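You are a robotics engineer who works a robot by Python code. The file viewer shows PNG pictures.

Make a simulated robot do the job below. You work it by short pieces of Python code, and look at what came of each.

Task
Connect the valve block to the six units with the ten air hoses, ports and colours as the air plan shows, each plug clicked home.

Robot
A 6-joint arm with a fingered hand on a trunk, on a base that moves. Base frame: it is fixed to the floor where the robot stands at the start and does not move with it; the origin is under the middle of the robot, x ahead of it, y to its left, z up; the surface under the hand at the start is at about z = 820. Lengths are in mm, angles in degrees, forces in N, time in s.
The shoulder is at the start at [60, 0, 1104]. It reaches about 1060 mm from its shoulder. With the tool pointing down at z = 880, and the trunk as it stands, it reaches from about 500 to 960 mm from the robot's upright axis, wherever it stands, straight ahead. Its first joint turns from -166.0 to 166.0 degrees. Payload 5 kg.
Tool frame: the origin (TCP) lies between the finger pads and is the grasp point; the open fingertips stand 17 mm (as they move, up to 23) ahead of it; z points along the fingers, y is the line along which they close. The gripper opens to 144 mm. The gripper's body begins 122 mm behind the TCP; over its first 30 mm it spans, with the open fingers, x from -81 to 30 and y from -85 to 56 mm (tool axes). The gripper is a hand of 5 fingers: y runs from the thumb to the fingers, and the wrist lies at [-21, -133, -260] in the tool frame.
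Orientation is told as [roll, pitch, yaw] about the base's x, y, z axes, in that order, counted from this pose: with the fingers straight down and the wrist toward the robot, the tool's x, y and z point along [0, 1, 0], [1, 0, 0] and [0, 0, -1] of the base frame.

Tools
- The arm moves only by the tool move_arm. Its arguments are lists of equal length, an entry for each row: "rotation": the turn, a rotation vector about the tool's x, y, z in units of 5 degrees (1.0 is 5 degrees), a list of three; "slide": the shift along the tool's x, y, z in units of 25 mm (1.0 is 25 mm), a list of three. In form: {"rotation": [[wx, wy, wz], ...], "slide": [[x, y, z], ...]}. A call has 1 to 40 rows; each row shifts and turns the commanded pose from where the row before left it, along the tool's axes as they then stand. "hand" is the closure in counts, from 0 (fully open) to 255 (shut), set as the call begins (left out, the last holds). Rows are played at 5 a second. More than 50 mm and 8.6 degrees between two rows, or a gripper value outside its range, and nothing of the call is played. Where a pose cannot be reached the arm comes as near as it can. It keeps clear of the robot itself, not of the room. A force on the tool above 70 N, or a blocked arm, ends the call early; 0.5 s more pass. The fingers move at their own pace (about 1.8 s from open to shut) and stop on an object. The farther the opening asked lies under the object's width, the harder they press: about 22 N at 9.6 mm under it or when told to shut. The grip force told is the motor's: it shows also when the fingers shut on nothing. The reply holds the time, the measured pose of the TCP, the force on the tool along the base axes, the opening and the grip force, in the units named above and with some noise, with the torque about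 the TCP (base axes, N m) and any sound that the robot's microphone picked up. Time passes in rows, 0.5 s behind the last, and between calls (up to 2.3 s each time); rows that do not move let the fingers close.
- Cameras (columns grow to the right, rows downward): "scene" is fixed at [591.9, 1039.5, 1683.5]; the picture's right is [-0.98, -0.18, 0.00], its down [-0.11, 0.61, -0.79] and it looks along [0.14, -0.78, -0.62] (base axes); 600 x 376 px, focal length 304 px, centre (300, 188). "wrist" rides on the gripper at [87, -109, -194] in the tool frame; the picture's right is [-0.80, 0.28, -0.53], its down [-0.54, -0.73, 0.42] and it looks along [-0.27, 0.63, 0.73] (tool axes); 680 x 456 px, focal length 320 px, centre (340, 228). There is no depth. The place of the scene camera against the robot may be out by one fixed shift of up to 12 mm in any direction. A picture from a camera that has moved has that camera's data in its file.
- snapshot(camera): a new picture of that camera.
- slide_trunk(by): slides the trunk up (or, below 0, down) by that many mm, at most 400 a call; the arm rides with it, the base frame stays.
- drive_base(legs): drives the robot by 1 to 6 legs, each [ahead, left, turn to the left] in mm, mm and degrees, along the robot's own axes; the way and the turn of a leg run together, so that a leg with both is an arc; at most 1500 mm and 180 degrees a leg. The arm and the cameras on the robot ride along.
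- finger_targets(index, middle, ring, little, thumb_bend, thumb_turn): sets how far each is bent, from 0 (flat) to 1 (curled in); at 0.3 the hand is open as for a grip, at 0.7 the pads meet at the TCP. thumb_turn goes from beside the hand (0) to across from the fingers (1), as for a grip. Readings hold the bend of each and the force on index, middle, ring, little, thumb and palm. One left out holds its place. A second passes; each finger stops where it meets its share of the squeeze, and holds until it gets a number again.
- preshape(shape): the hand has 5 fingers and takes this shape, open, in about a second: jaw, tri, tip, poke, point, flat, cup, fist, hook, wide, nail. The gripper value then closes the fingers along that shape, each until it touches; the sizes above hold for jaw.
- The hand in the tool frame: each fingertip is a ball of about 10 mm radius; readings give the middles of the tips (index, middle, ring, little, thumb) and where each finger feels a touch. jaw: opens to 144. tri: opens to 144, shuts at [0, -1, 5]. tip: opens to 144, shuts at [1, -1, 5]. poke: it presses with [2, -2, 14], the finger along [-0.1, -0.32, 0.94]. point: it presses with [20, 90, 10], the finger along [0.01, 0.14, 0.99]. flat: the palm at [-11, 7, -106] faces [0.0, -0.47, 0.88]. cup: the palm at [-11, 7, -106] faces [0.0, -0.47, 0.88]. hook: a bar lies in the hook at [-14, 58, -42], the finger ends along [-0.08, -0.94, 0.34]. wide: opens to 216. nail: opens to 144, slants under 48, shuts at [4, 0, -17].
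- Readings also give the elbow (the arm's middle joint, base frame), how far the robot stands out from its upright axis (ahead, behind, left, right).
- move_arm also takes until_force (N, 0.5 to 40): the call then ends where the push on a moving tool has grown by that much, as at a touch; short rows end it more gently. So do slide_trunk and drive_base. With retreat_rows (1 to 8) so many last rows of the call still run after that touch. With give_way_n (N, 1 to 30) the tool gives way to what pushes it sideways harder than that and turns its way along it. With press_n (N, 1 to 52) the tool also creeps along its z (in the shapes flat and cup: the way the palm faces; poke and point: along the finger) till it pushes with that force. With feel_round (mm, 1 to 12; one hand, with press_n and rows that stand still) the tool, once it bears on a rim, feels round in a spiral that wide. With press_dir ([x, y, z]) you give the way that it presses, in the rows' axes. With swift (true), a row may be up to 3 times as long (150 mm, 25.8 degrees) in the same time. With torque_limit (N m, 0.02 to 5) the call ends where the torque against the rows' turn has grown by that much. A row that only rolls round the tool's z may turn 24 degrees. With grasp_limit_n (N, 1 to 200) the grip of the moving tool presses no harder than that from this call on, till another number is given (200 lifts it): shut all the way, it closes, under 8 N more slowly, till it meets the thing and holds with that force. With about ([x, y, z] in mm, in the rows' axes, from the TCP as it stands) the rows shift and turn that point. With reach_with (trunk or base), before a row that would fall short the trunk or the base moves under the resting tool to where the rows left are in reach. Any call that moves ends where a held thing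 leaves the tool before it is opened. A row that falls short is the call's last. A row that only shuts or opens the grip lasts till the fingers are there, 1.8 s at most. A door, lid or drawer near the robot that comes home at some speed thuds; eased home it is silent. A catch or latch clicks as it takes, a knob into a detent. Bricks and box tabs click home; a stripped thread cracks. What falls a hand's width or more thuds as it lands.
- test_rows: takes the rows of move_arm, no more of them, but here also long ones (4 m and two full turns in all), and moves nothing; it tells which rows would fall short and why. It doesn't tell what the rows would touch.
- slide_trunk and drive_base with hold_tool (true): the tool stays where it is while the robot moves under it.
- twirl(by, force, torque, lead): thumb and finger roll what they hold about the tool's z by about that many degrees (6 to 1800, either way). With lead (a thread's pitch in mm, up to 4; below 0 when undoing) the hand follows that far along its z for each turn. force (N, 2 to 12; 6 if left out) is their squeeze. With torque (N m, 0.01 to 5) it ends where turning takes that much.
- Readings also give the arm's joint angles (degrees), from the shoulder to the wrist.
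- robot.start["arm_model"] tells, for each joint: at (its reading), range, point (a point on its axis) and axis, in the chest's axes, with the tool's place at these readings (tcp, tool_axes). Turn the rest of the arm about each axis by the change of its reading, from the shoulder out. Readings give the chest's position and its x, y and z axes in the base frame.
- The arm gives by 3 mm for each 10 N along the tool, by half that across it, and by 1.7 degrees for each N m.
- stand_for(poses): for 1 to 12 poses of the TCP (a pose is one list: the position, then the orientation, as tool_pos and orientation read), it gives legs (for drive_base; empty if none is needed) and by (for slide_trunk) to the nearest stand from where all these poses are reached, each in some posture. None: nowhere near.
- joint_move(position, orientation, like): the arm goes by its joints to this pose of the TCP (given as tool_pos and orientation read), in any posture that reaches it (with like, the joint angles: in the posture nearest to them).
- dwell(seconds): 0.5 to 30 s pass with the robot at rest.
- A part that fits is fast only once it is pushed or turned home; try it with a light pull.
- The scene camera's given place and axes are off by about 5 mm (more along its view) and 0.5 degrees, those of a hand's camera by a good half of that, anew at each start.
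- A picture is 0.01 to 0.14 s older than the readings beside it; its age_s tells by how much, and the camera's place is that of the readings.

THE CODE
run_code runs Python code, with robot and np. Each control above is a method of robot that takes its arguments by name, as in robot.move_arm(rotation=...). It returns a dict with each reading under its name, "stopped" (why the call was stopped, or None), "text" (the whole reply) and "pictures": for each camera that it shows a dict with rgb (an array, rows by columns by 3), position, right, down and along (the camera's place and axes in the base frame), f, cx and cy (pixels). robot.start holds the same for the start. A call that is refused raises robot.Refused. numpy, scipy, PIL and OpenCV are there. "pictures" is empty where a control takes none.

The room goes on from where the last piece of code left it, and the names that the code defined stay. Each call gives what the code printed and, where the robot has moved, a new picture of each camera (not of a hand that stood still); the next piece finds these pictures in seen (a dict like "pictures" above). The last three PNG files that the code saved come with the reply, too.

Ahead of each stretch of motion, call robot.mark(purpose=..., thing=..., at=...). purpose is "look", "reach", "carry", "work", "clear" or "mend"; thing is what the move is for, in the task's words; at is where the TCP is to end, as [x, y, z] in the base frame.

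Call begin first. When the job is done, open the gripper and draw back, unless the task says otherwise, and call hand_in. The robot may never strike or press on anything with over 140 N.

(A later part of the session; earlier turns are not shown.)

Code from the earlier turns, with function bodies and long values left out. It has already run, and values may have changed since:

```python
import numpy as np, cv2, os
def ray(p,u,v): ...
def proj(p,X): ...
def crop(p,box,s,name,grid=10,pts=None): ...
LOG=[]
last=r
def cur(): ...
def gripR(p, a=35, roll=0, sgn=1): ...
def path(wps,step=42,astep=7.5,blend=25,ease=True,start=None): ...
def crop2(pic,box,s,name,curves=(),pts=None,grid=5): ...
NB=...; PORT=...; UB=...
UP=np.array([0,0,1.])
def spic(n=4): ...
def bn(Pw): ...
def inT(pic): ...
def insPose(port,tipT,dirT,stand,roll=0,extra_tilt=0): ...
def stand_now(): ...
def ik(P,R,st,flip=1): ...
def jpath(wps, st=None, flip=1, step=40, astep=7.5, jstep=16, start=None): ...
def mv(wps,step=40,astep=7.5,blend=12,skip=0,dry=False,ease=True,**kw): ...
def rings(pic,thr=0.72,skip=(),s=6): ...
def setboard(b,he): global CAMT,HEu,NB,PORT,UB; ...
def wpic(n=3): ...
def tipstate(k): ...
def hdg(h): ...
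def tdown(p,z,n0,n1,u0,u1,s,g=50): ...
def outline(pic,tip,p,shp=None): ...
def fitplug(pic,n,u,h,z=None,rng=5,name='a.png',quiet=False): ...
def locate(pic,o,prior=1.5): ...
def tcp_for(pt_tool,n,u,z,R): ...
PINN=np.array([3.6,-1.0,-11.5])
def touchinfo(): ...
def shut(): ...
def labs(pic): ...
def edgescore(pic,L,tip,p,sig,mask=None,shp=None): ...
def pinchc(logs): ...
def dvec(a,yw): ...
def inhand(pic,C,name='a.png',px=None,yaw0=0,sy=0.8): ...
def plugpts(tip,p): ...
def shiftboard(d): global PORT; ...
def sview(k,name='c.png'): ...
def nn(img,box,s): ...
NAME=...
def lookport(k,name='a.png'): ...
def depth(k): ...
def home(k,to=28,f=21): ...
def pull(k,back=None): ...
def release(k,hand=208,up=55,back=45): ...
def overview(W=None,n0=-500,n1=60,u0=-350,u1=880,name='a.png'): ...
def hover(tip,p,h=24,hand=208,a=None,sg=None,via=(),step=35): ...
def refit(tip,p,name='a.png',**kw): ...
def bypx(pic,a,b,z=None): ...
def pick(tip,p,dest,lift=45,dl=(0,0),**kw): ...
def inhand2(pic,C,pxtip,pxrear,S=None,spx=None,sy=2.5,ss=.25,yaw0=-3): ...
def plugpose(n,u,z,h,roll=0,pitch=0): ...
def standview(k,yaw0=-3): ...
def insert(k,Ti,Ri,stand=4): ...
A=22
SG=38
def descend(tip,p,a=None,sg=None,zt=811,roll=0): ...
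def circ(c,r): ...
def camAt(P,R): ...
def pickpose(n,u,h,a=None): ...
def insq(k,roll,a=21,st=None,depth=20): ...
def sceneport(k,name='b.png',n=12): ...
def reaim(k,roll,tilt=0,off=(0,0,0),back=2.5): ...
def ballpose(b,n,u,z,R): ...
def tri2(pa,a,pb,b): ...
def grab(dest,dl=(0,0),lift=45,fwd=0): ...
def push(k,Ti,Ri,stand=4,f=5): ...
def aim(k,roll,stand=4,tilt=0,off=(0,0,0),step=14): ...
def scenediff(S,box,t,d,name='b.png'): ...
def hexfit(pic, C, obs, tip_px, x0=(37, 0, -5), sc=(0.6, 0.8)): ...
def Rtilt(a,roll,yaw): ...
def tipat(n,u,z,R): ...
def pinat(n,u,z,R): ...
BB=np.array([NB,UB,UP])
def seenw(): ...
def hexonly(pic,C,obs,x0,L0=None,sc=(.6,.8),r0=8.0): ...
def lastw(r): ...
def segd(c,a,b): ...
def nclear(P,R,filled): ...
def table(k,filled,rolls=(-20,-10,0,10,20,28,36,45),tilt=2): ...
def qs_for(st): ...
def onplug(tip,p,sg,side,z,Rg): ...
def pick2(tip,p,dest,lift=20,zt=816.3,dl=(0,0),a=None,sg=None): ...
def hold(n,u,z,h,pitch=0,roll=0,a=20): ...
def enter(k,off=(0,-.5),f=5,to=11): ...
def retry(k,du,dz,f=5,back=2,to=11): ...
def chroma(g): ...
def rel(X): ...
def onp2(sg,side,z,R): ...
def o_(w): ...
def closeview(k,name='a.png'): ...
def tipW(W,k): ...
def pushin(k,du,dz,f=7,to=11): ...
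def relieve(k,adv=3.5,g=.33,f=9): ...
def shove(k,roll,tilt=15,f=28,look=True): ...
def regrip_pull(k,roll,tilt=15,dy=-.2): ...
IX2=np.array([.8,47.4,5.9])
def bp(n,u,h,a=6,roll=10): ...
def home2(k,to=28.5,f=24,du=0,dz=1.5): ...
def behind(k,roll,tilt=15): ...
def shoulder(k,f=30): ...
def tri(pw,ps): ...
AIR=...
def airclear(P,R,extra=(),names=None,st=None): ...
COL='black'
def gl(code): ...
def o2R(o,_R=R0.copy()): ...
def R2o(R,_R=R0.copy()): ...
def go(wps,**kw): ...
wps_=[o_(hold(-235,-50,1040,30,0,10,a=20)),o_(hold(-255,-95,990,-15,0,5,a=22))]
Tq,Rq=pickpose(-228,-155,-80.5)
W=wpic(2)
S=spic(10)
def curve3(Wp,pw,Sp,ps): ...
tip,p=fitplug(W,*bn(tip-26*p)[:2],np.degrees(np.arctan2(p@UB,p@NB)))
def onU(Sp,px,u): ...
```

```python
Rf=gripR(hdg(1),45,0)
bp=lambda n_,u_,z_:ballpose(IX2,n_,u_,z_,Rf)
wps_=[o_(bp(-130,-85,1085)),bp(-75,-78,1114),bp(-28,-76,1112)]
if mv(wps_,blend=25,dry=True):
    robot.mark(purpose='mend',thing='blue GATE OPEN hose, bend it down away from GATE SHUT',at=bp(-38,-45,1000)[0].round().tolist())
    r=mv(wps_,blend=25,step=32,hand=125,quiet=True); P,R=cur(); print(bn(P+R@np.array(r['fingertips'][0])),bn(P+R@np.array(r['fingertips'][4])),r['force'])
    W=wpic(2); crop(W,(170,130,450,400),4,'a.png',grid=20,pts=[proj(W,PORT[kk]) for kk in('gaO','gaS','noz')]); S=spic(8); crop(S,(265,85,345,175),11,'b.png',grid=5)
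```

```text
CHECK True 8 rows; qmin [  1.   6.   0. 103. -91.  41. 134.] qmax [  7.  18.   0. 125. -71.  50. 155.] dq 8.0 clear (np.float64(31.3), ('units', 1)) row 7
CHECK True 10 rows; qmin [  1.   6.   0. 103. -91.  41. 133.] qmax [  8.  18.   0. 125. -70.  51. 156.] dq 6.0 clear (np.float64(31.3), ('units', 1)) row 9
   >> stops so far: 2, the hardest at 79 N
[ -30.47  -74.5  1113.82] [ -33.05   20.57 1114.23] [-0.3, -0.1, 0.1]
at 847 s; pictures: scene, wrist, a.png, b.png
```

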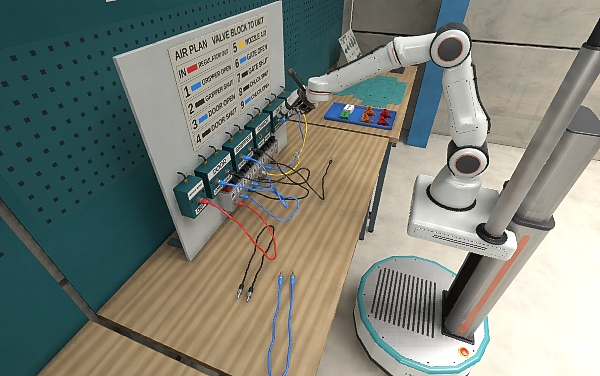

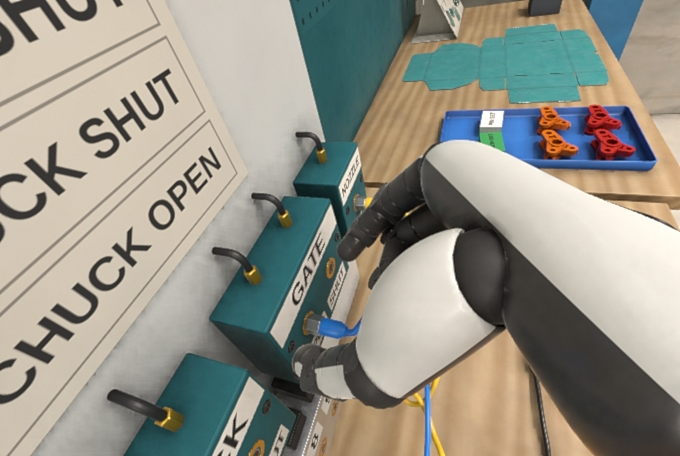

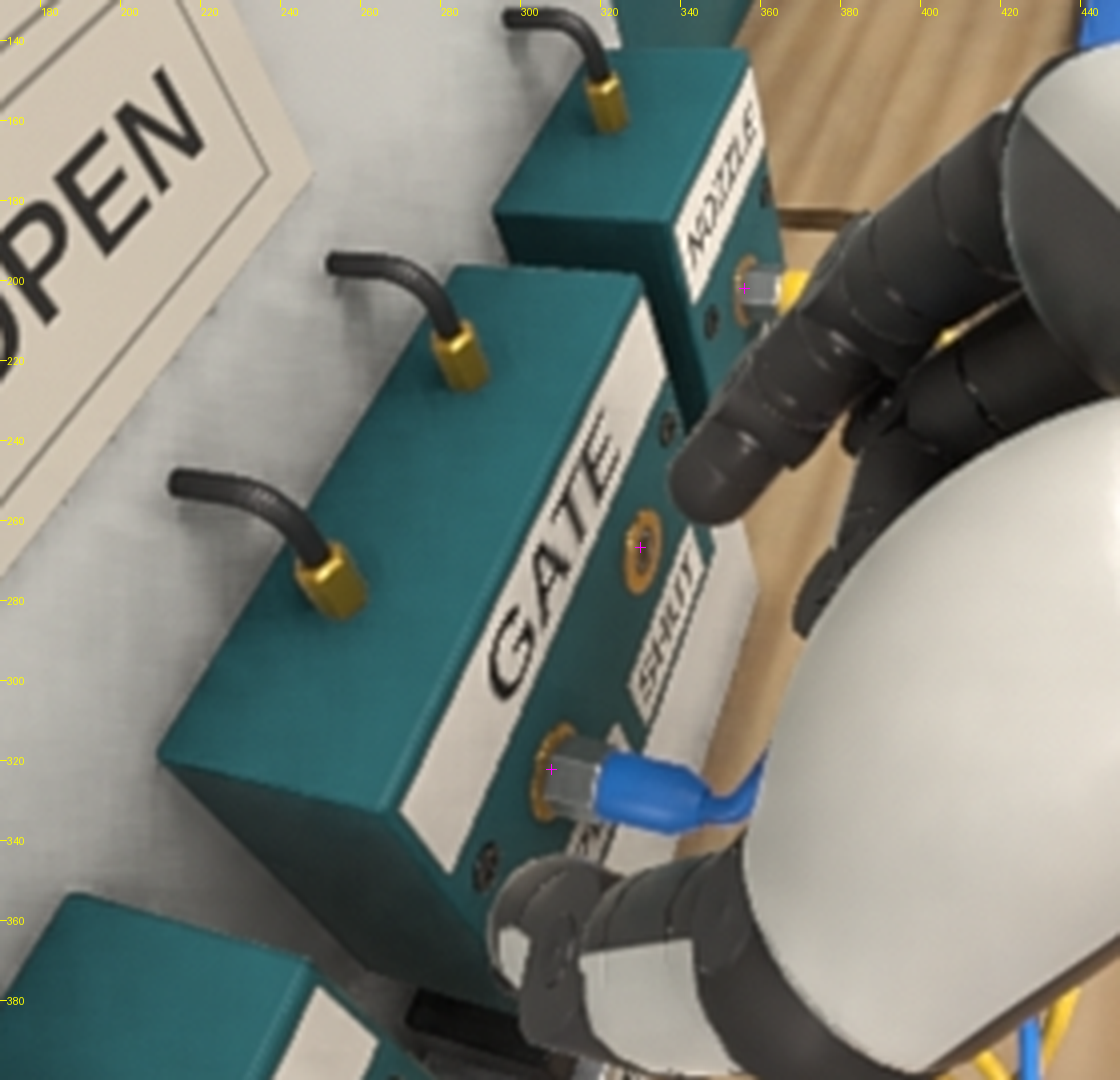

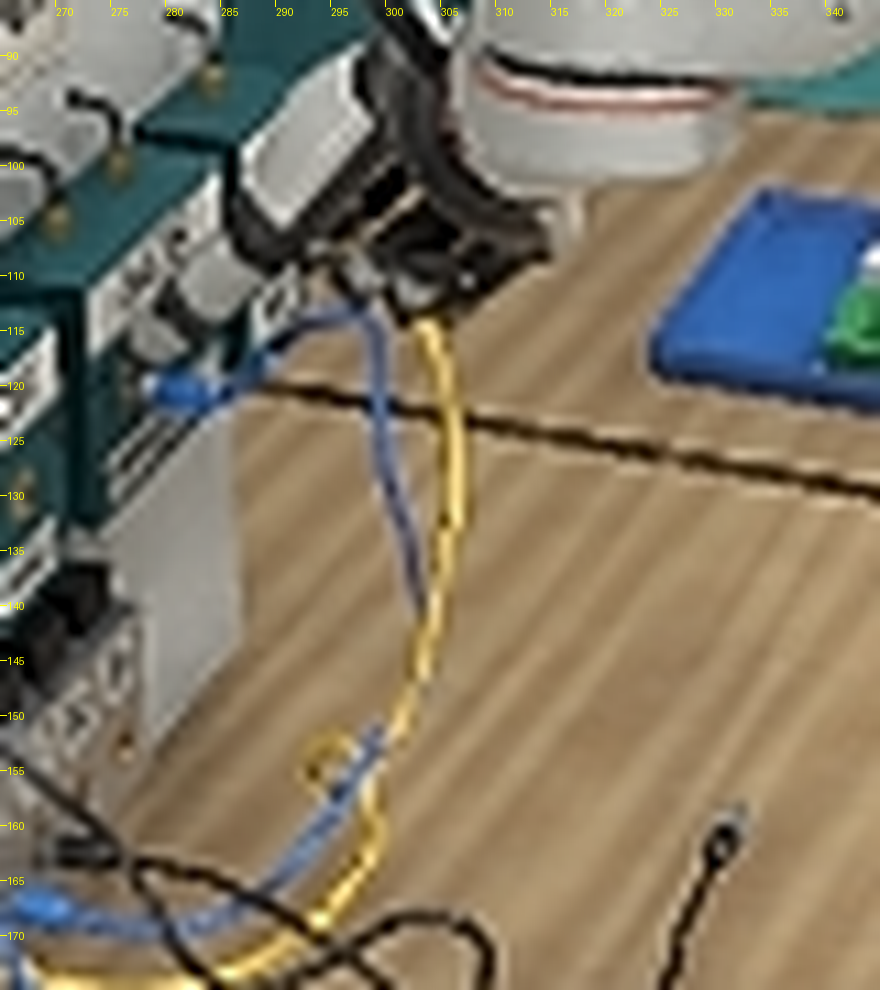

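```python
wps_=[bp(-28,-76,1055),bp(-33,-66,1018),bp(-38,-50,1000)]
print(mv(wps_,step=10,blend=10,dry=True))
r=go(wps_,step=10,blend=10,ease=False,until_force=7,quiet=True); P,R=cur(); print(bn(P+R@np.array(r['fingertips'][0])),BB@np.array(r['force']))
S=spic(8); crop(S,(265,95,345,185),11,'b.png',grid=5)
```

```text
CHECK True 14 rows; qmin [  -2.   18.    0.  103. -101.   42.  147.] qmax [  1.  27.   0. 109. -85.  44. 169.] dq 2.0 clear (np.float64(31.3), ('units', 1)) row 5
True
   >> stops so far: 2, the hardest at 79 N
[ -38.03  -50.33 1000.52] [ 1.74 -0.07  3.2 ]
at 853 s; pictures: scene, wrist, b.png
```

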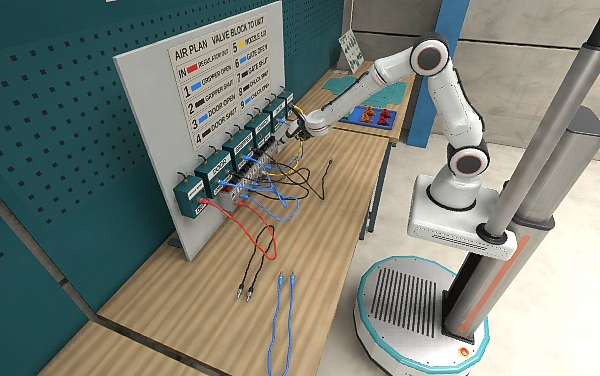

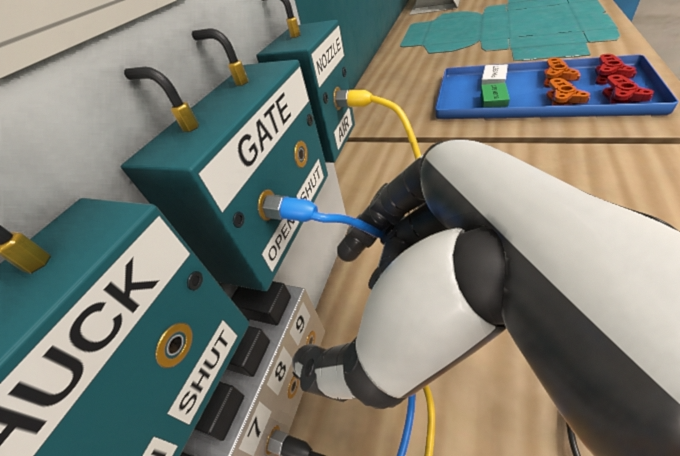

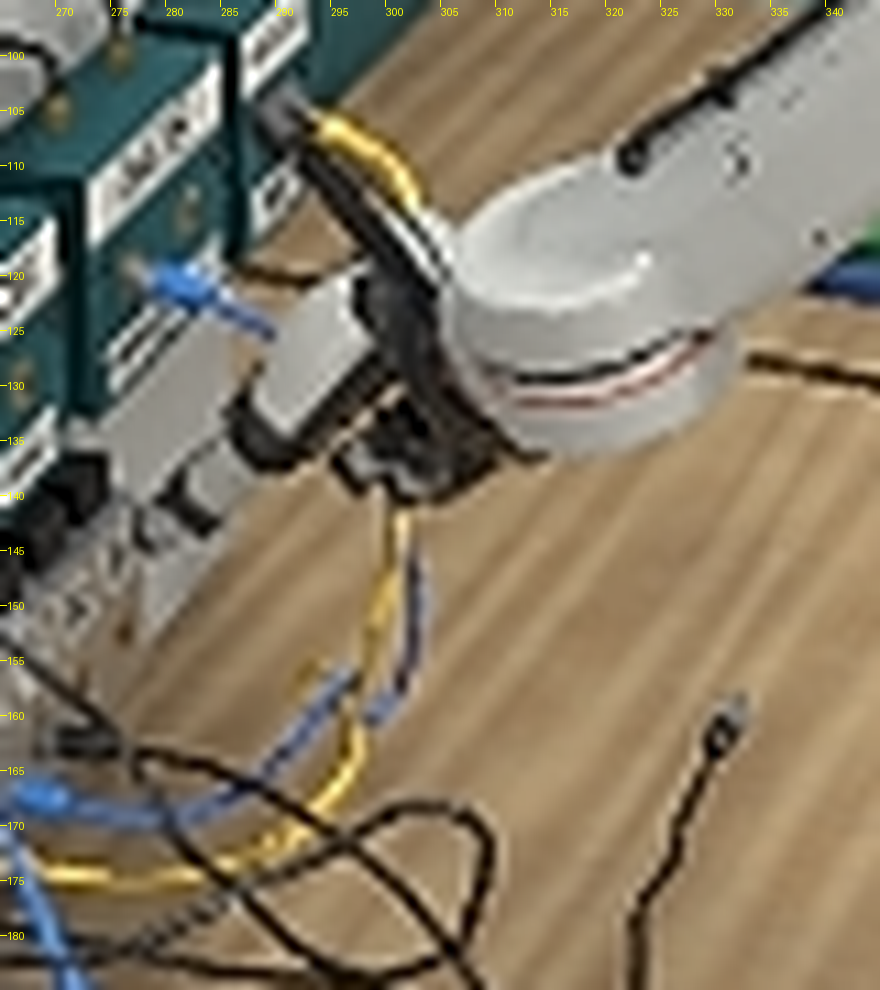

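```python
wps_=[bp(-36,-68,1030),bp(-60,-85,1075),bp(-135,-95,1095)]
robot.mark(purpose='clear',thing='blue GATE OPEN hose',at=wps_[-1][0].round().tolist())
r=mv(wps_,step=20,blend=15,quiet=True); P,R=cur(); print(bn(P+R@np.array(r['fingertips'][0])),BB@np.array(r['force']))
W=wpic(2); S=spic(8); crop(S,(265,95,345,185),11,'b.png',grid=5); crop(W,(120,130,450,456),3,'a.png',grid=20)
```

```text
CHECK True 10 rows; qmin [  -2.    4.    0.  108. -101.   39.  157.] qmax [  4.  26.   0. 124. -93.  43. 168.] dq 3.0 clear (np.float64(40.1), ('units', 1)) row 1
   >> stops so far: 2, the hardest at 79 N
[-135.06  -94.14 1092.  ] [ 0.8  -0.97  0.  ]
at 855 s; pictures: scene, wrist, b.png, a.png
```

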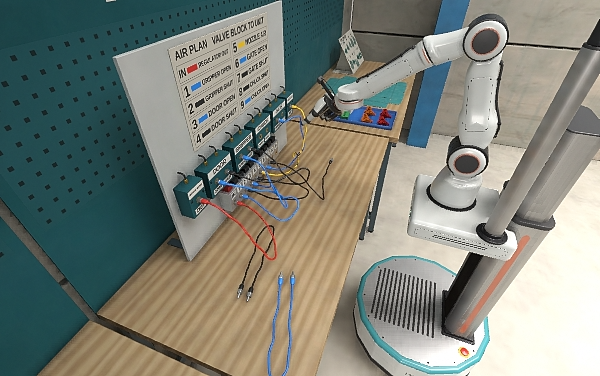

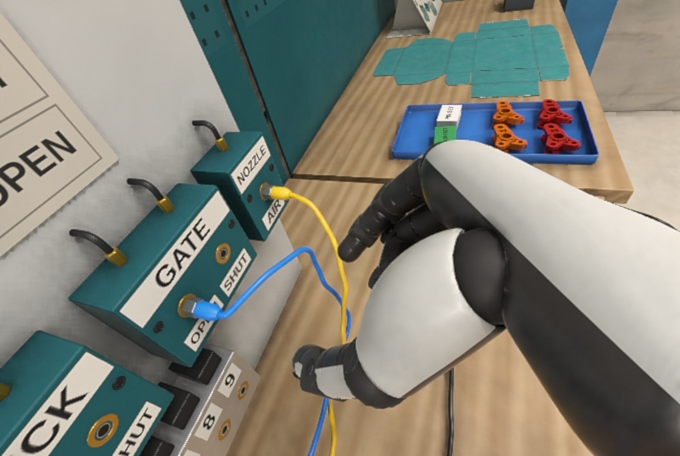

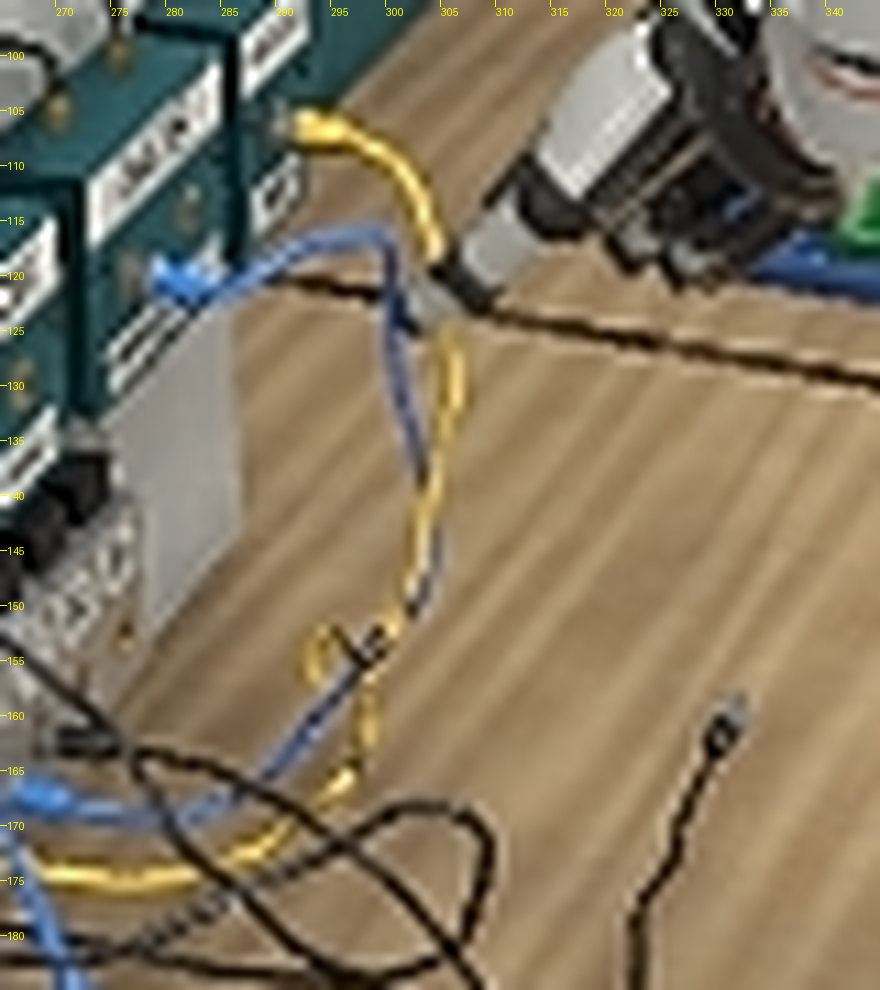

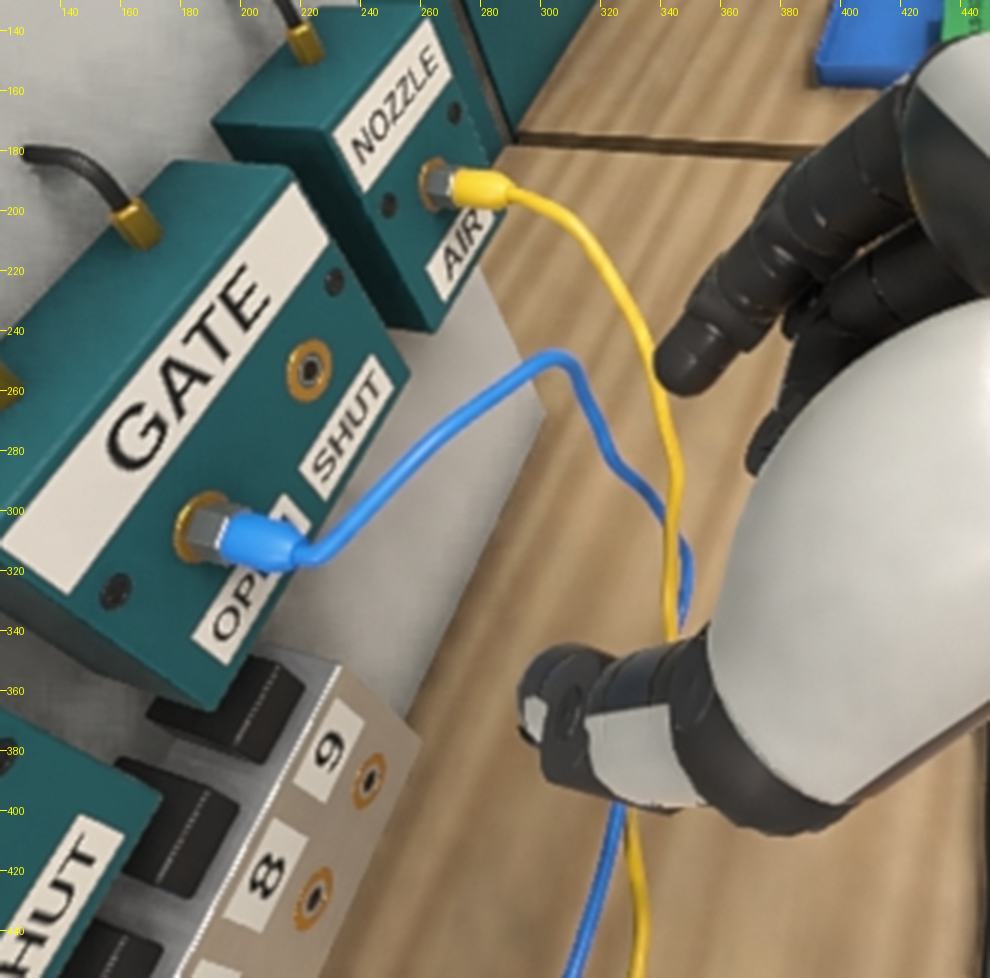

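```python
o1=curve3(W,[(226,314),(243,296),(262,277),(284,260),(303,249),(313,255),(323,281),(340,298),(349,320)],S,[(284,122),(287,120.7),(290,118.7),(294,117),(298,116.3),(300.3,117.5),(300.7,122),(301,128),(302,133),(303.5,139),(304.8,144),(303,150),(299,155),(294,160)])
```

```text
(226, 314) [([-40.0, -28.0, 1069.0], 0.0)]
(243, 296) [([-45.0, -47.0, 1068.0], 0.1), ([-46.0, -47.0, 1069.0], 0.1)]
(262, 277) [([-56.0, -68.0, 1071.0], 0.1)]
(284, 260) [([-66.0, -92.0, 1068.0], 0.2), ([-67.0, -92.0, 1069.0], 0.2)]
(303, 249) [([-73.0, -116.0, 1057.0], 0.0)]
(313, 255) [([-75.0, -125.0, 1036.0], 0.0)]
(323, 281) [([-81.0, -117.0, 999.0], 0.0)]
(340, 298) [([-88.0, -129.0, 945.0], 0.1), ([-22.0, -222.0, 768.0], 0.3)]
(349, 320) [([-102.0, -110.0, 927.0], 0.1), ([-87.0, -132.0, 878.0], 0.0)]
at 855 s; pictures: none, as the robot has not moved
```

```python
AIR['B1']=[(0,-26,1071),(-40,-28,1069),(-45,-47,1068),(-56,-68,1071),(-66,-92,1068),(-73,-116,1057),(-75,-125,1036),(-81,-117,999),(-88,-129,945),(-102,-110,927),(-108,-42,933),(-108,-15,928),(-100,90,908),(-50,126,915)]
AIR['Y']=[(0,-181,1071),(-47,-174,1072),(-78,-161,1050),(-101,-133,1013),(-110,-93,968),(-112,-43,932),(-85,-25,932),(-110,40,905),(-110,130,900),(-50,168,914)]
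Rg=gripR(p,22,4); T=tip-SG*p-Rg@PINN
wps_=[o_(hold(-215,-120,990,-40,0,4,a=28)),(T+[0,0,55],Rg,'o'),(T+[0,0,24],Rg)]
print([(airclear(P_,R_,names=['B1','Y'])) for P_,R_ in path(jpath(wps_),40,7.5,25,True)][-6:],airclear(T,Rg),nclear(T,Rg,['gaO','noz']),ik(T,Rg,stand_now(),1).round(0))
if mv(wps_,blend=20,dry=True):
    robot.mark(purpose='reach',thing='loose black hose plug',at=T.round().tolist())
    r=mv(wps_,blend=20,step=35,hand=208,still=1,quiet=True); print(r['force'])
    W,tip,p=refit(tip,p); S=spic(8); crop(S,(265,95,345,185),11,'b.png',grid=5)
```

```text
[{'B1': (79, 3), 'Y': (65, 3)}, {'B1': (74, 3), 'Y': (60, 5)}, {'B1': (71, 5), 'Y': (55, 5)}, {'B1': (53, 19), 'Y': (56, 5)}, {'B1': (22, 19), 'Y': (47, 17)}, {'B1': (18, 19), 'Y': (37, 17)}] {'B1': (18, 19), 'Y': (24, 17), 'K2': (191, 'fore')} ((23, 'gaO', 19), (-49, 'gaO', 19)) [ 11.  56.   0.  76. -54.  95. 157.]
CHECK True 14 rows; qmin [  2.   6.   0.  77. -91.  42. 147.] qmax [ 11.  54.   0. 123. -55.  99. 157.] dq 6.0 clear (np.float64(25.2), ('table', 0)) row 13
CHECK True 14 rows; qmin [  2.   6.   0.  77. -91.  42. 147.] qmax [ 11.  54.   0. 123. -55.  99. 157.] dq 6.0 clear (np.float64(25.2), ('table', 0)) row 13
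   >> stops so far: 2, the hardest at 79 N
[-0.8, 0.1, 0.1]
plug middle n,u,heading [-230.1 -150.3  -91.7] score 8.11
at 858 s; pictures: scene, wrist, a.png, b.png
```

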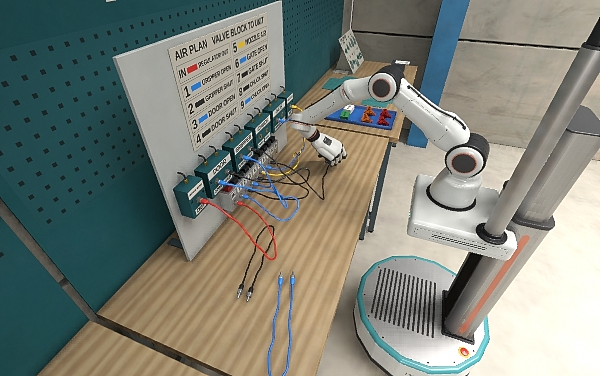

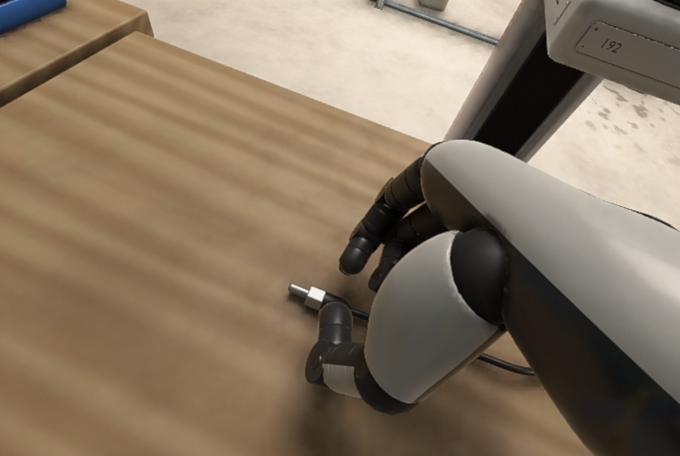

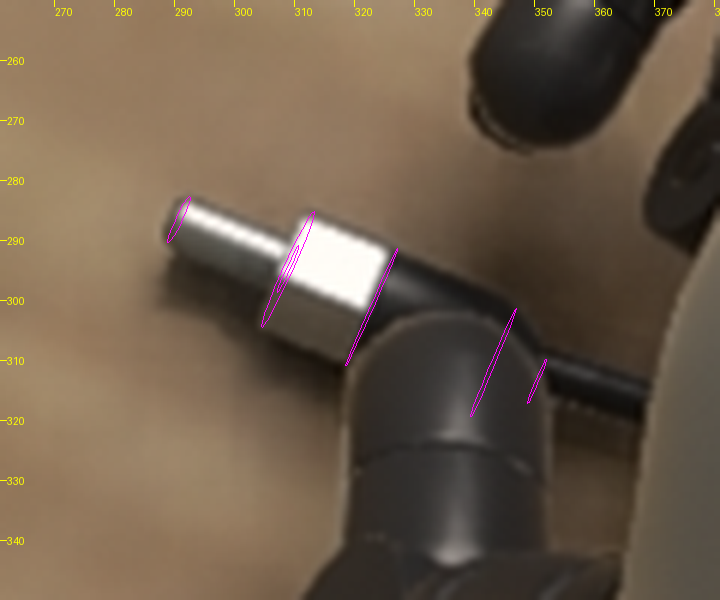

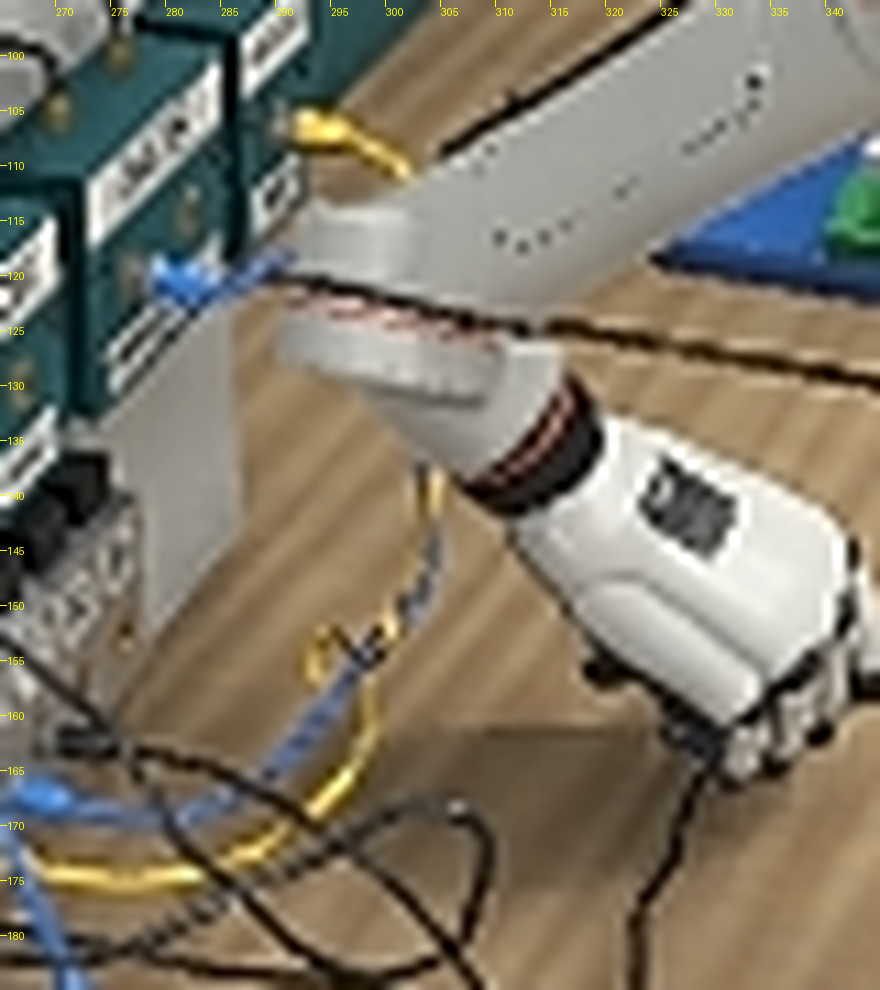

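```python
def pick3(tip,p,dest,lift=20,zt=816.3,dl=(0,0),a=None,sg=None,roll=0):
    Rg=gripR(p,a or A,roll); T=tip-(sg or SG)*p-Rg@PINN; P,R=cur()
    T1=T.copy(); T1[2]=max(min(P[2]-5,831),zt+6); T2=T.copy(); T2[2]=zt
    go([(T1,Rg)],step=12,astep=6,blend=0,ease=False,quiet=True)
    r=go([(T2,Rg)],step=5,blend=0,ease=False,until_force=3,quiet=True); P,R=cur()
    print('down',(P-T2)@np.array([p,np.cross(UP,p),UP]).T,r['force'],r['finger forces'])
    if not(max(r['finger forces'][1:4])<0.5 and P[2]<zt+2): print('NOT DOWN'); return None
    dz=zt-P[2]
    r=go([(P+[0,0,dz if abs(dz)>.05 else .05],R)],blend=0,ease=False,still=3,hand=255,quiet=True); print('shut',r['tool_pos'][2],r['grip_width'],r['finger forces'],r.get('touch'))
    P,R=cur(); robot.mark(purpose='carry',thing=f'{COL} hose plug to {NAME[dest]}',at=(PORT[dest]-20*NB-10*UP).round().tolist())
    r=go([(P+[0,0,8],R),(P+[0,0,lift]+dl[0]*NB+dl[1]*UB,R)],step=12,blend=0,quiet=True); print('up',r['grip_width'],r['finger forces'],r.get('touch')); return r
mid=tip-26*p; p=hdg(-90); tip=mid+26*p
r=pick3(tip,p,'gaS',lift=24,zt=816.8,dl=(-8,0),roll=3)
W=wpic(2); t_,d_=inhand(W,pinchc(LOG[-1:]),yaw0=0)
```

```text
>> stops so far: 2, the hardest at 79 N
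   >> stops so far: 2, the hardest at 79 N
down [-0.22 -0.6   0.1 ] [0.3, 0.0, -1.0] [0.0, 0.0, 0.1, 0.1, 0.0, 0.0]
   >> stops so far: 2, the hardest at 79 N
shut 817.8 7.1 [7.9, 0.0, 0.0, 0.0, 7.3, 0.0] [[3.1, 6.9, -10.8], None, None, None, [4.6, -9.3, -9.7]]
   >> stops so far: 2, the hardest at 79 N
up 6.2 [8.2, 0.0, 0.0, 0.0, 8.3, 0.0] [[4.7, 6.6, -10.3], None, None, None, [5.2, -9.7, -9.6]]
in hand: tip [40.9 -1.2 -0.1] station,angle,yaw,dy,dz [37.2 15.6  0.2  0.2 -0.2] C [  5.   -1.5 -10. ] score 7.83 px [288.1 270.3] [354.6 299.7]
at 863 s; pictures: scene, wrist, a.png
```

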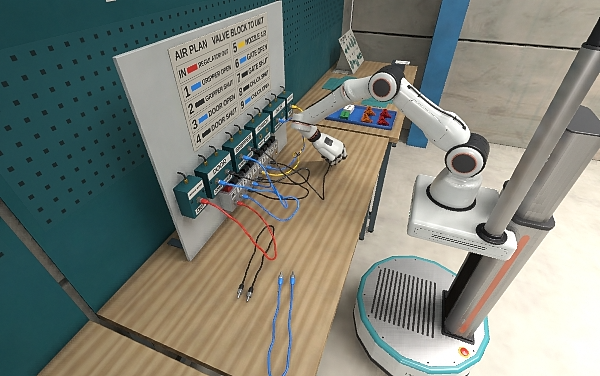

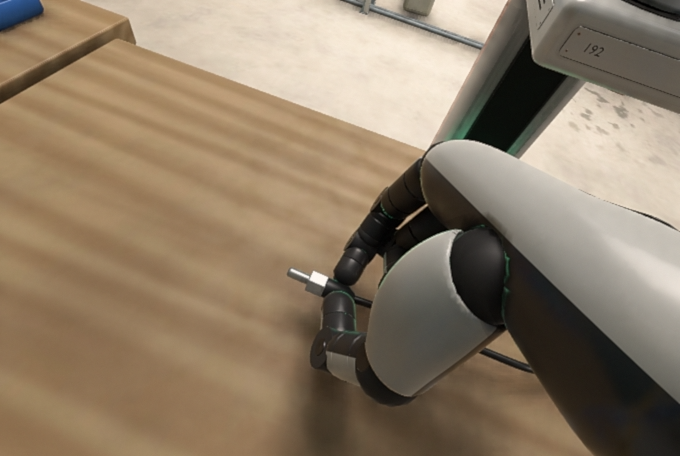

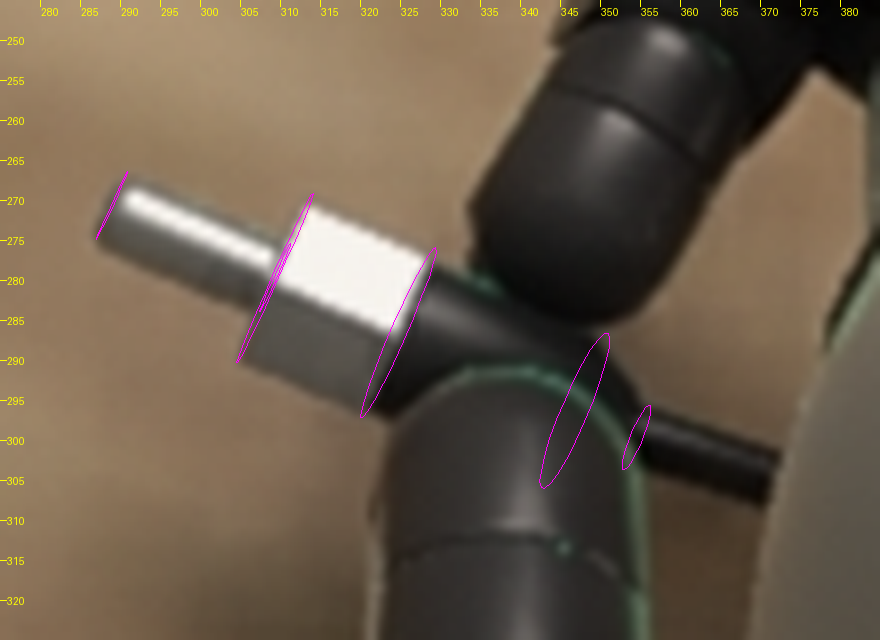

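```python
tipT,dirT=t_,d_; k='gaS'; roll=20
for ro in(15,20,25): print(ro,nclear(*insPose(PORT[k],tipT,dirT,-17,ro,2),['gaO','noz']),airclear(*insPose(PORT[k],tipT,dirT,5,ro,2),names=['B1','Y']),airclear(*insPose(PORT[k]+22*UP,tipT,dirT,28,ro,2),names=['B1','Y']))
Ti,Ri=insPose(PORT[k]+22*UP,tipT,dirT,28,roll,2)
wps_=[o_(hold(-275,-135,910,-72,0,3,a=20)),o_(hold(-255,-115,1030,-30,0,10,a=18)),o_(hold(-160,-92,1098,-3,0,18,a=16)),(Ti,Ri,'o')]
print([min(v[0] for v in airclear(P_,R_,names=['B1','Y']).values()) for P_,R_ in path(jpath(wps_),32,6,30,True)])
if mv(wps_,step=32,astep=6,blend=30,dry=True):
    r=mv(wps_,step=32,astep=6,blend=30,still=1,quiet=True); print(r['force'],r['finger forces'],r['touch'])
    out=standview(k,yaw0=0)
```

```text
15 ((11, 'gaO', 3), (18, 'gaO', 3)) {'B1': (0, 1), 'Y': (19, 4)} {'B1': (15, 0), 'Y': (40, 2)}
20 ((13, 'noz', 4), (18, 'noz', 4)) {'B1': (1, 1), 'Y': (13, 4)} {'B1': (13, 0), 'Y': (37, 2)}
25 ((8, 'noz', 4), (14, 'noz', 4)) {'B1': (2, 1), 'Y': (8, 4)} {'B1': (12, 0), 'Y': (34, 4)}
[31, 62, 90, 101, 106, 112, 113, 116, 121, 127, 129, 124, 115, 105, 95, 69, 42, 19, 13]
CHECK True 19 rows; qmin [ 10.  11.   0.  78. -57.  63.  73.] qmax [ 15.  51.   0. 112. -34.  98. 155.] dq 9.0 clear (np.float64(36.2), ('table', 1)) row 0
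CHECK True 19 rows; qmin [ 10.  11.   0.  78. -57.  63.  73.] qmax [ 15.  51.   0. 112. -34.  98. 155.] dq 9.0 clear (np.float64(36.2), ('table', 1)) row 0
   >> stops so far: 2, the hardest at 79 N
[0.4, -0.2, -0.2] [12.4, 0.0, 0.0, 0.0, 13.2, 0.0] [[3.7, 7.0, -9.7], None, None, None, [2.3, -7.6, -8.8]]
    v8 [ 0.5 -0.5] 0.76    gaS [ 0.  -0.5] 0.71
board offset [ 0.1 -0.4 -0.3]
in hand: tip [40.9 -0.5  0.4] station,angle,yaw,dy,dz [39.1 13.4  0.1 -0.2  0.7] C [ 3.  -0.3 -9.2] score 8.23 px [288.2 269.6] [353.4 299.9]
scene box (275, 102, 305, 118) x25; model tip at [320. 206.]
at 868 s; pictures: scene, wrist, a.png, b.png
```

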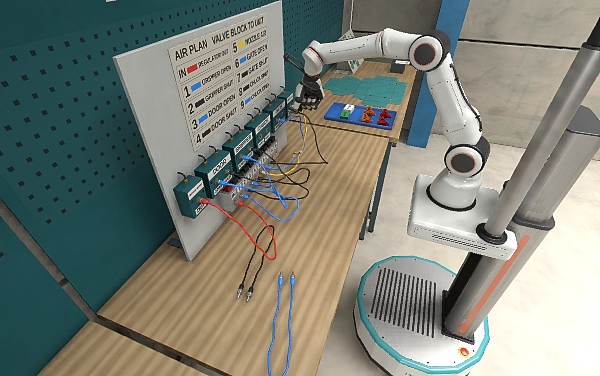

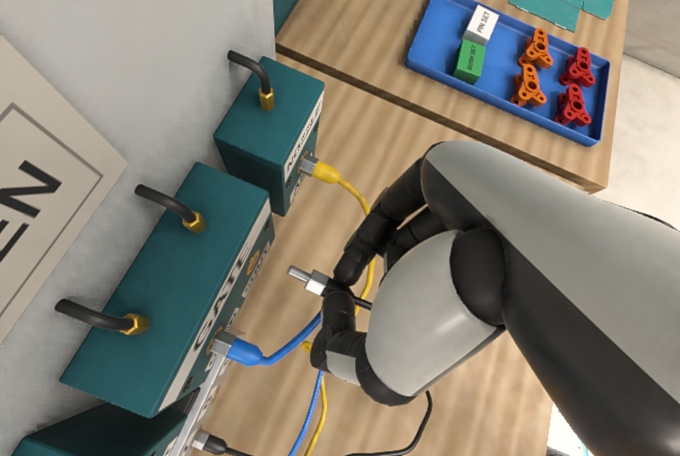

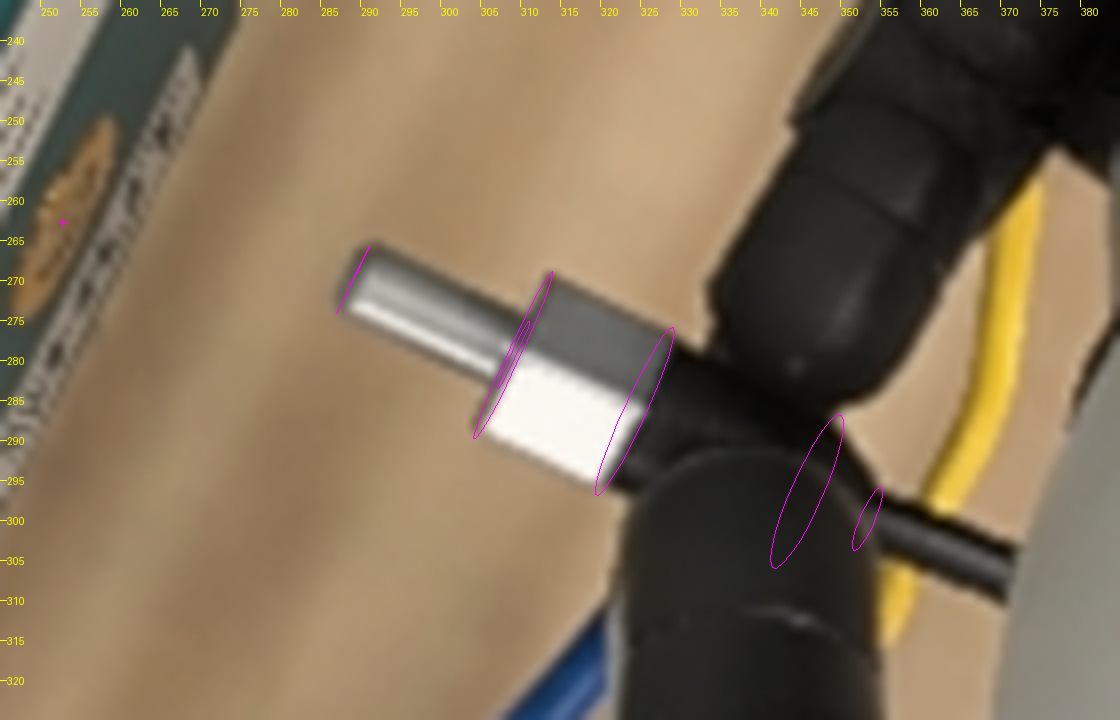

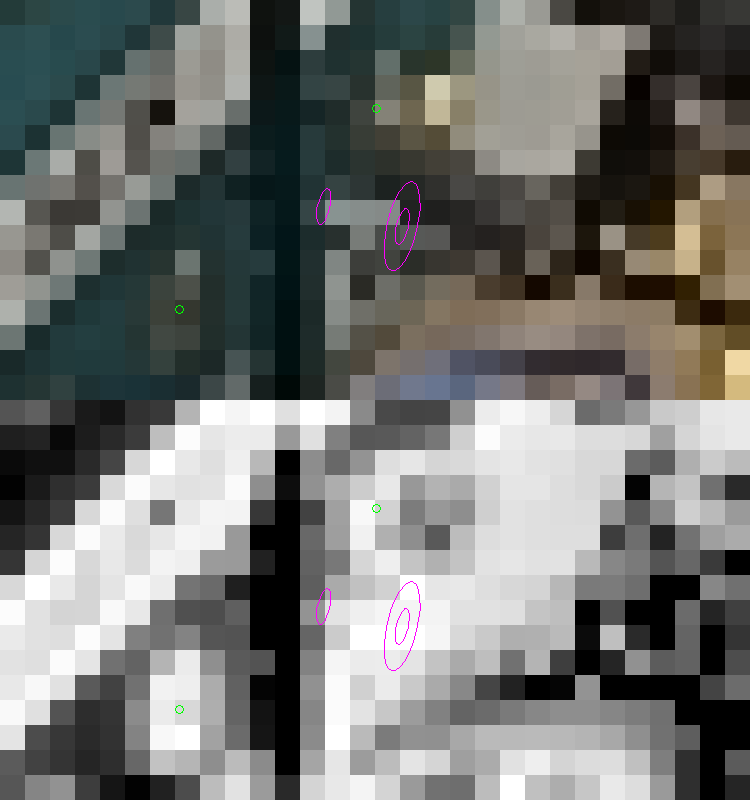

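```python
tipT=np.array([40.9,-0.9,0.1]); dirT=dvec(13.8,0.1); shiftboard(out[3]*.5)
Ti,Ri=insPose(PORT[k]-0.7*UP,tipT,dirT,5,roll,2)
robot.mark(purpose='work',thing='black hose plug into GATE SHUT',at=(Ti+22*NB).round().tolist())
r=go([(Ti-4*NB+17*UP,Ri),(Ti,Ri)],step=11,blend=8,still=1,quiet=True); tipstate(k)
W=closeview(k); print(tipW(W,k)); t_,d_=inhand(W,pinchc(LOG[-1:]),name=None,yaw0=0)
```

```text
>> stops so far: 2, the hardest at 79 N
   tip [-5.2  1.5  0.5] F [-0.3  0.6 -0.1]
[-5.89  1.98  1.07]
in hand: tip [40.1 -0.4  1.1] station,angle,yaw,dy,dz [40.3 16.5  0.3  0.1  0. ] C [  1.5  -0.6 -10.4] score 8.57 px [288.7 270.4] [355.  299.3]
at 869 s; pictures: scene, wrist, a.png
```

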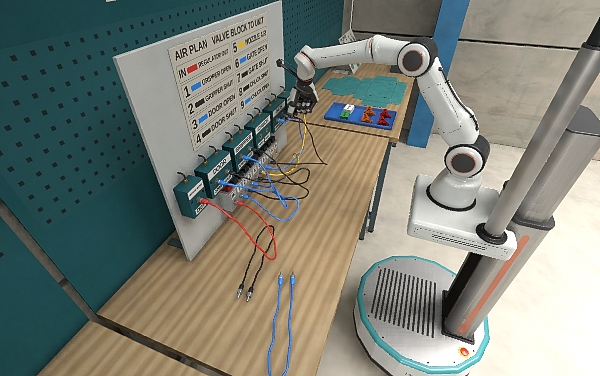

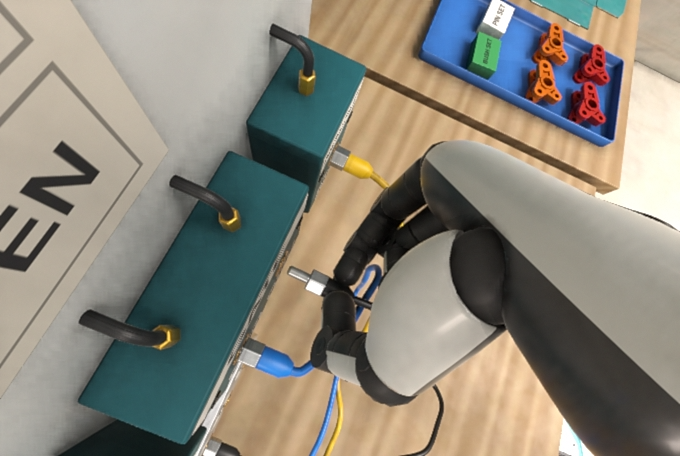

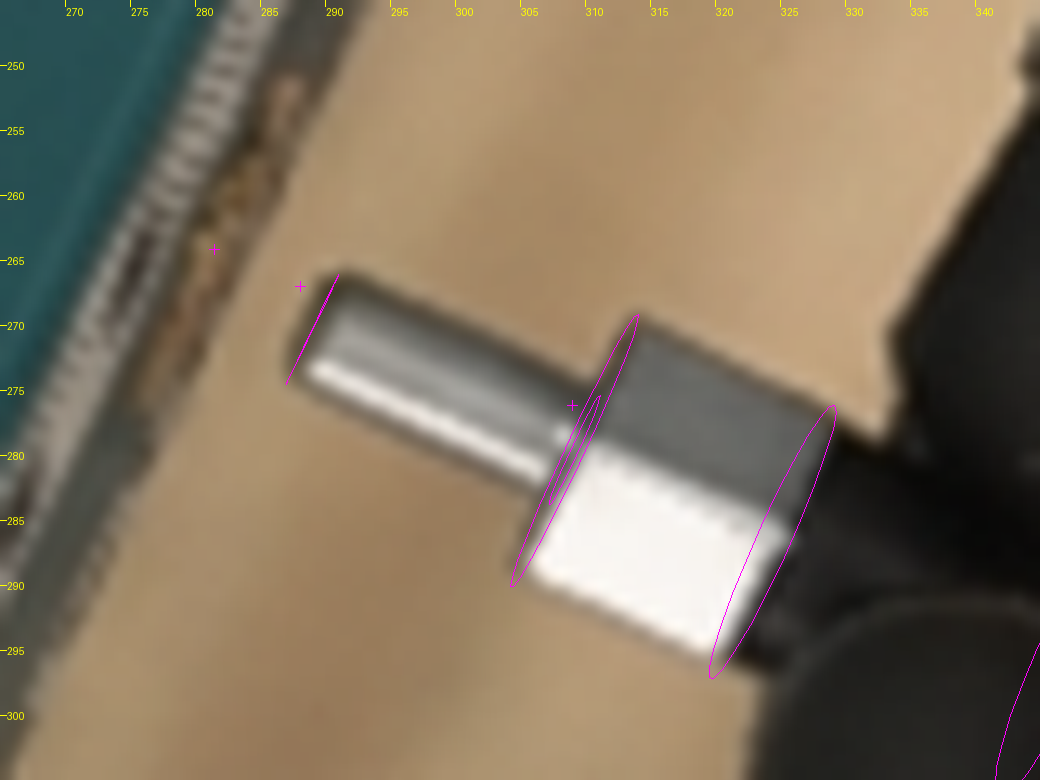

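```python
ok=pushin(k,-1.9,-1.2); print(ok,last['finger forces'],last['touch'])
if ok:
    s=home2(k,f=22); print('snap',s)
```

```text
>> stops so far: 2, the hardest at 79 N ; stopped in row 8: the force on the tool changed by as much as was asked; the commanded pose now lies on the row's line, as far along as the tool got
   tip [ 7.  -0.5 -2.2] F [-4.3 -0.1  0.1]
True [19.1, 0.0, 0.1, 0.0, 19.6, 0.0] [[1.9, 6.3, -10.2], None, None, None, [1.6, -7.6, -9.0]]
   >> stops so far: 2, the hardest at 79 N
   tip [21.8 -1.6 -1. ] F [-16.7   2.4   1.8]
[20.1, 0.0, 0.0, 0.0, 23.9, 0.0] [[1.4, 5.9, -9.9], None, None, None, [2.1, -7.8, -10.2]]
snap False
at 874 s; pictures: scene, wrist
```

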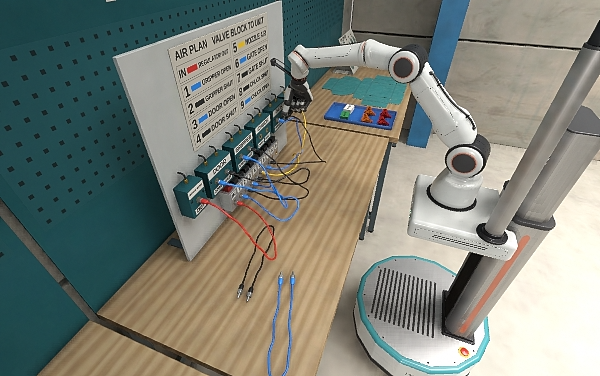

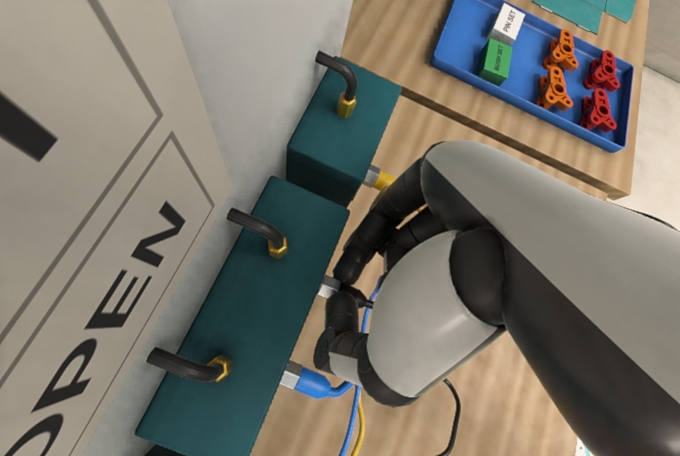

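```python
W=wpic(1); crop2(inT(W),(280,245,400,405),6,'a.png',pts=[proj(W,PORT[kk]-s_*NB) for s_ in (0,12,35) for kk in('gaS','gaO')],grid=10); print(last['text'])
```

```text
clock: 874.0
tool_pos: [878.9, -212.0, 1059.3]
orientation: [15.7, 20.3, -101.1]
force: [-15.9, 5.5, 1.8]
wrist_torque: [-0.06, -0.13, -0.05]
grip_width: 5.7
gripper_force: 22.2
shape: nail
bend: [0.74, 1.0, 1.0, 1.0, 0.53, 1.0]
finger forces: [20.1, 0.0, 0.0, 0.0, 23.9, 0.0]
fingertips: [[4.9, 13.6, -15.2], [-12.1, -3.3, -82.9], [-35.0, -6.0, -92.5], [-52.6, -6.3, -100.9], [0.9, -16.0, -18.0]]
touch: [[1.4, 5.9, -9.9], -, -, -, [2.1, -7.8, -10.2]]
joint angles: [13.2, 39.4, 0.0, 63.2, -36.0, 72.5, 70.1]
elbow: [424.3, 14.4, 1390.3]
joints allow a turn about the tool's z of: [30.0, -50.0]
trunk travel left (down, up): [-548.0, 42.0]
robot x, y, heading: [131.5, 128.9, -11.0]
stands out: [842.0, 319.0, 319.0, 319.0]
chest position: [132.1, 129.5, 1138.2]
chest axes: [[0.9814, -0.192, -0.0003], [0.192, 0.9814, -0.0001], [0.0003, 0.0, 1.0]]
stops so far: 2, the hardest at 79 N
at 874 s; pictures: a.png
```

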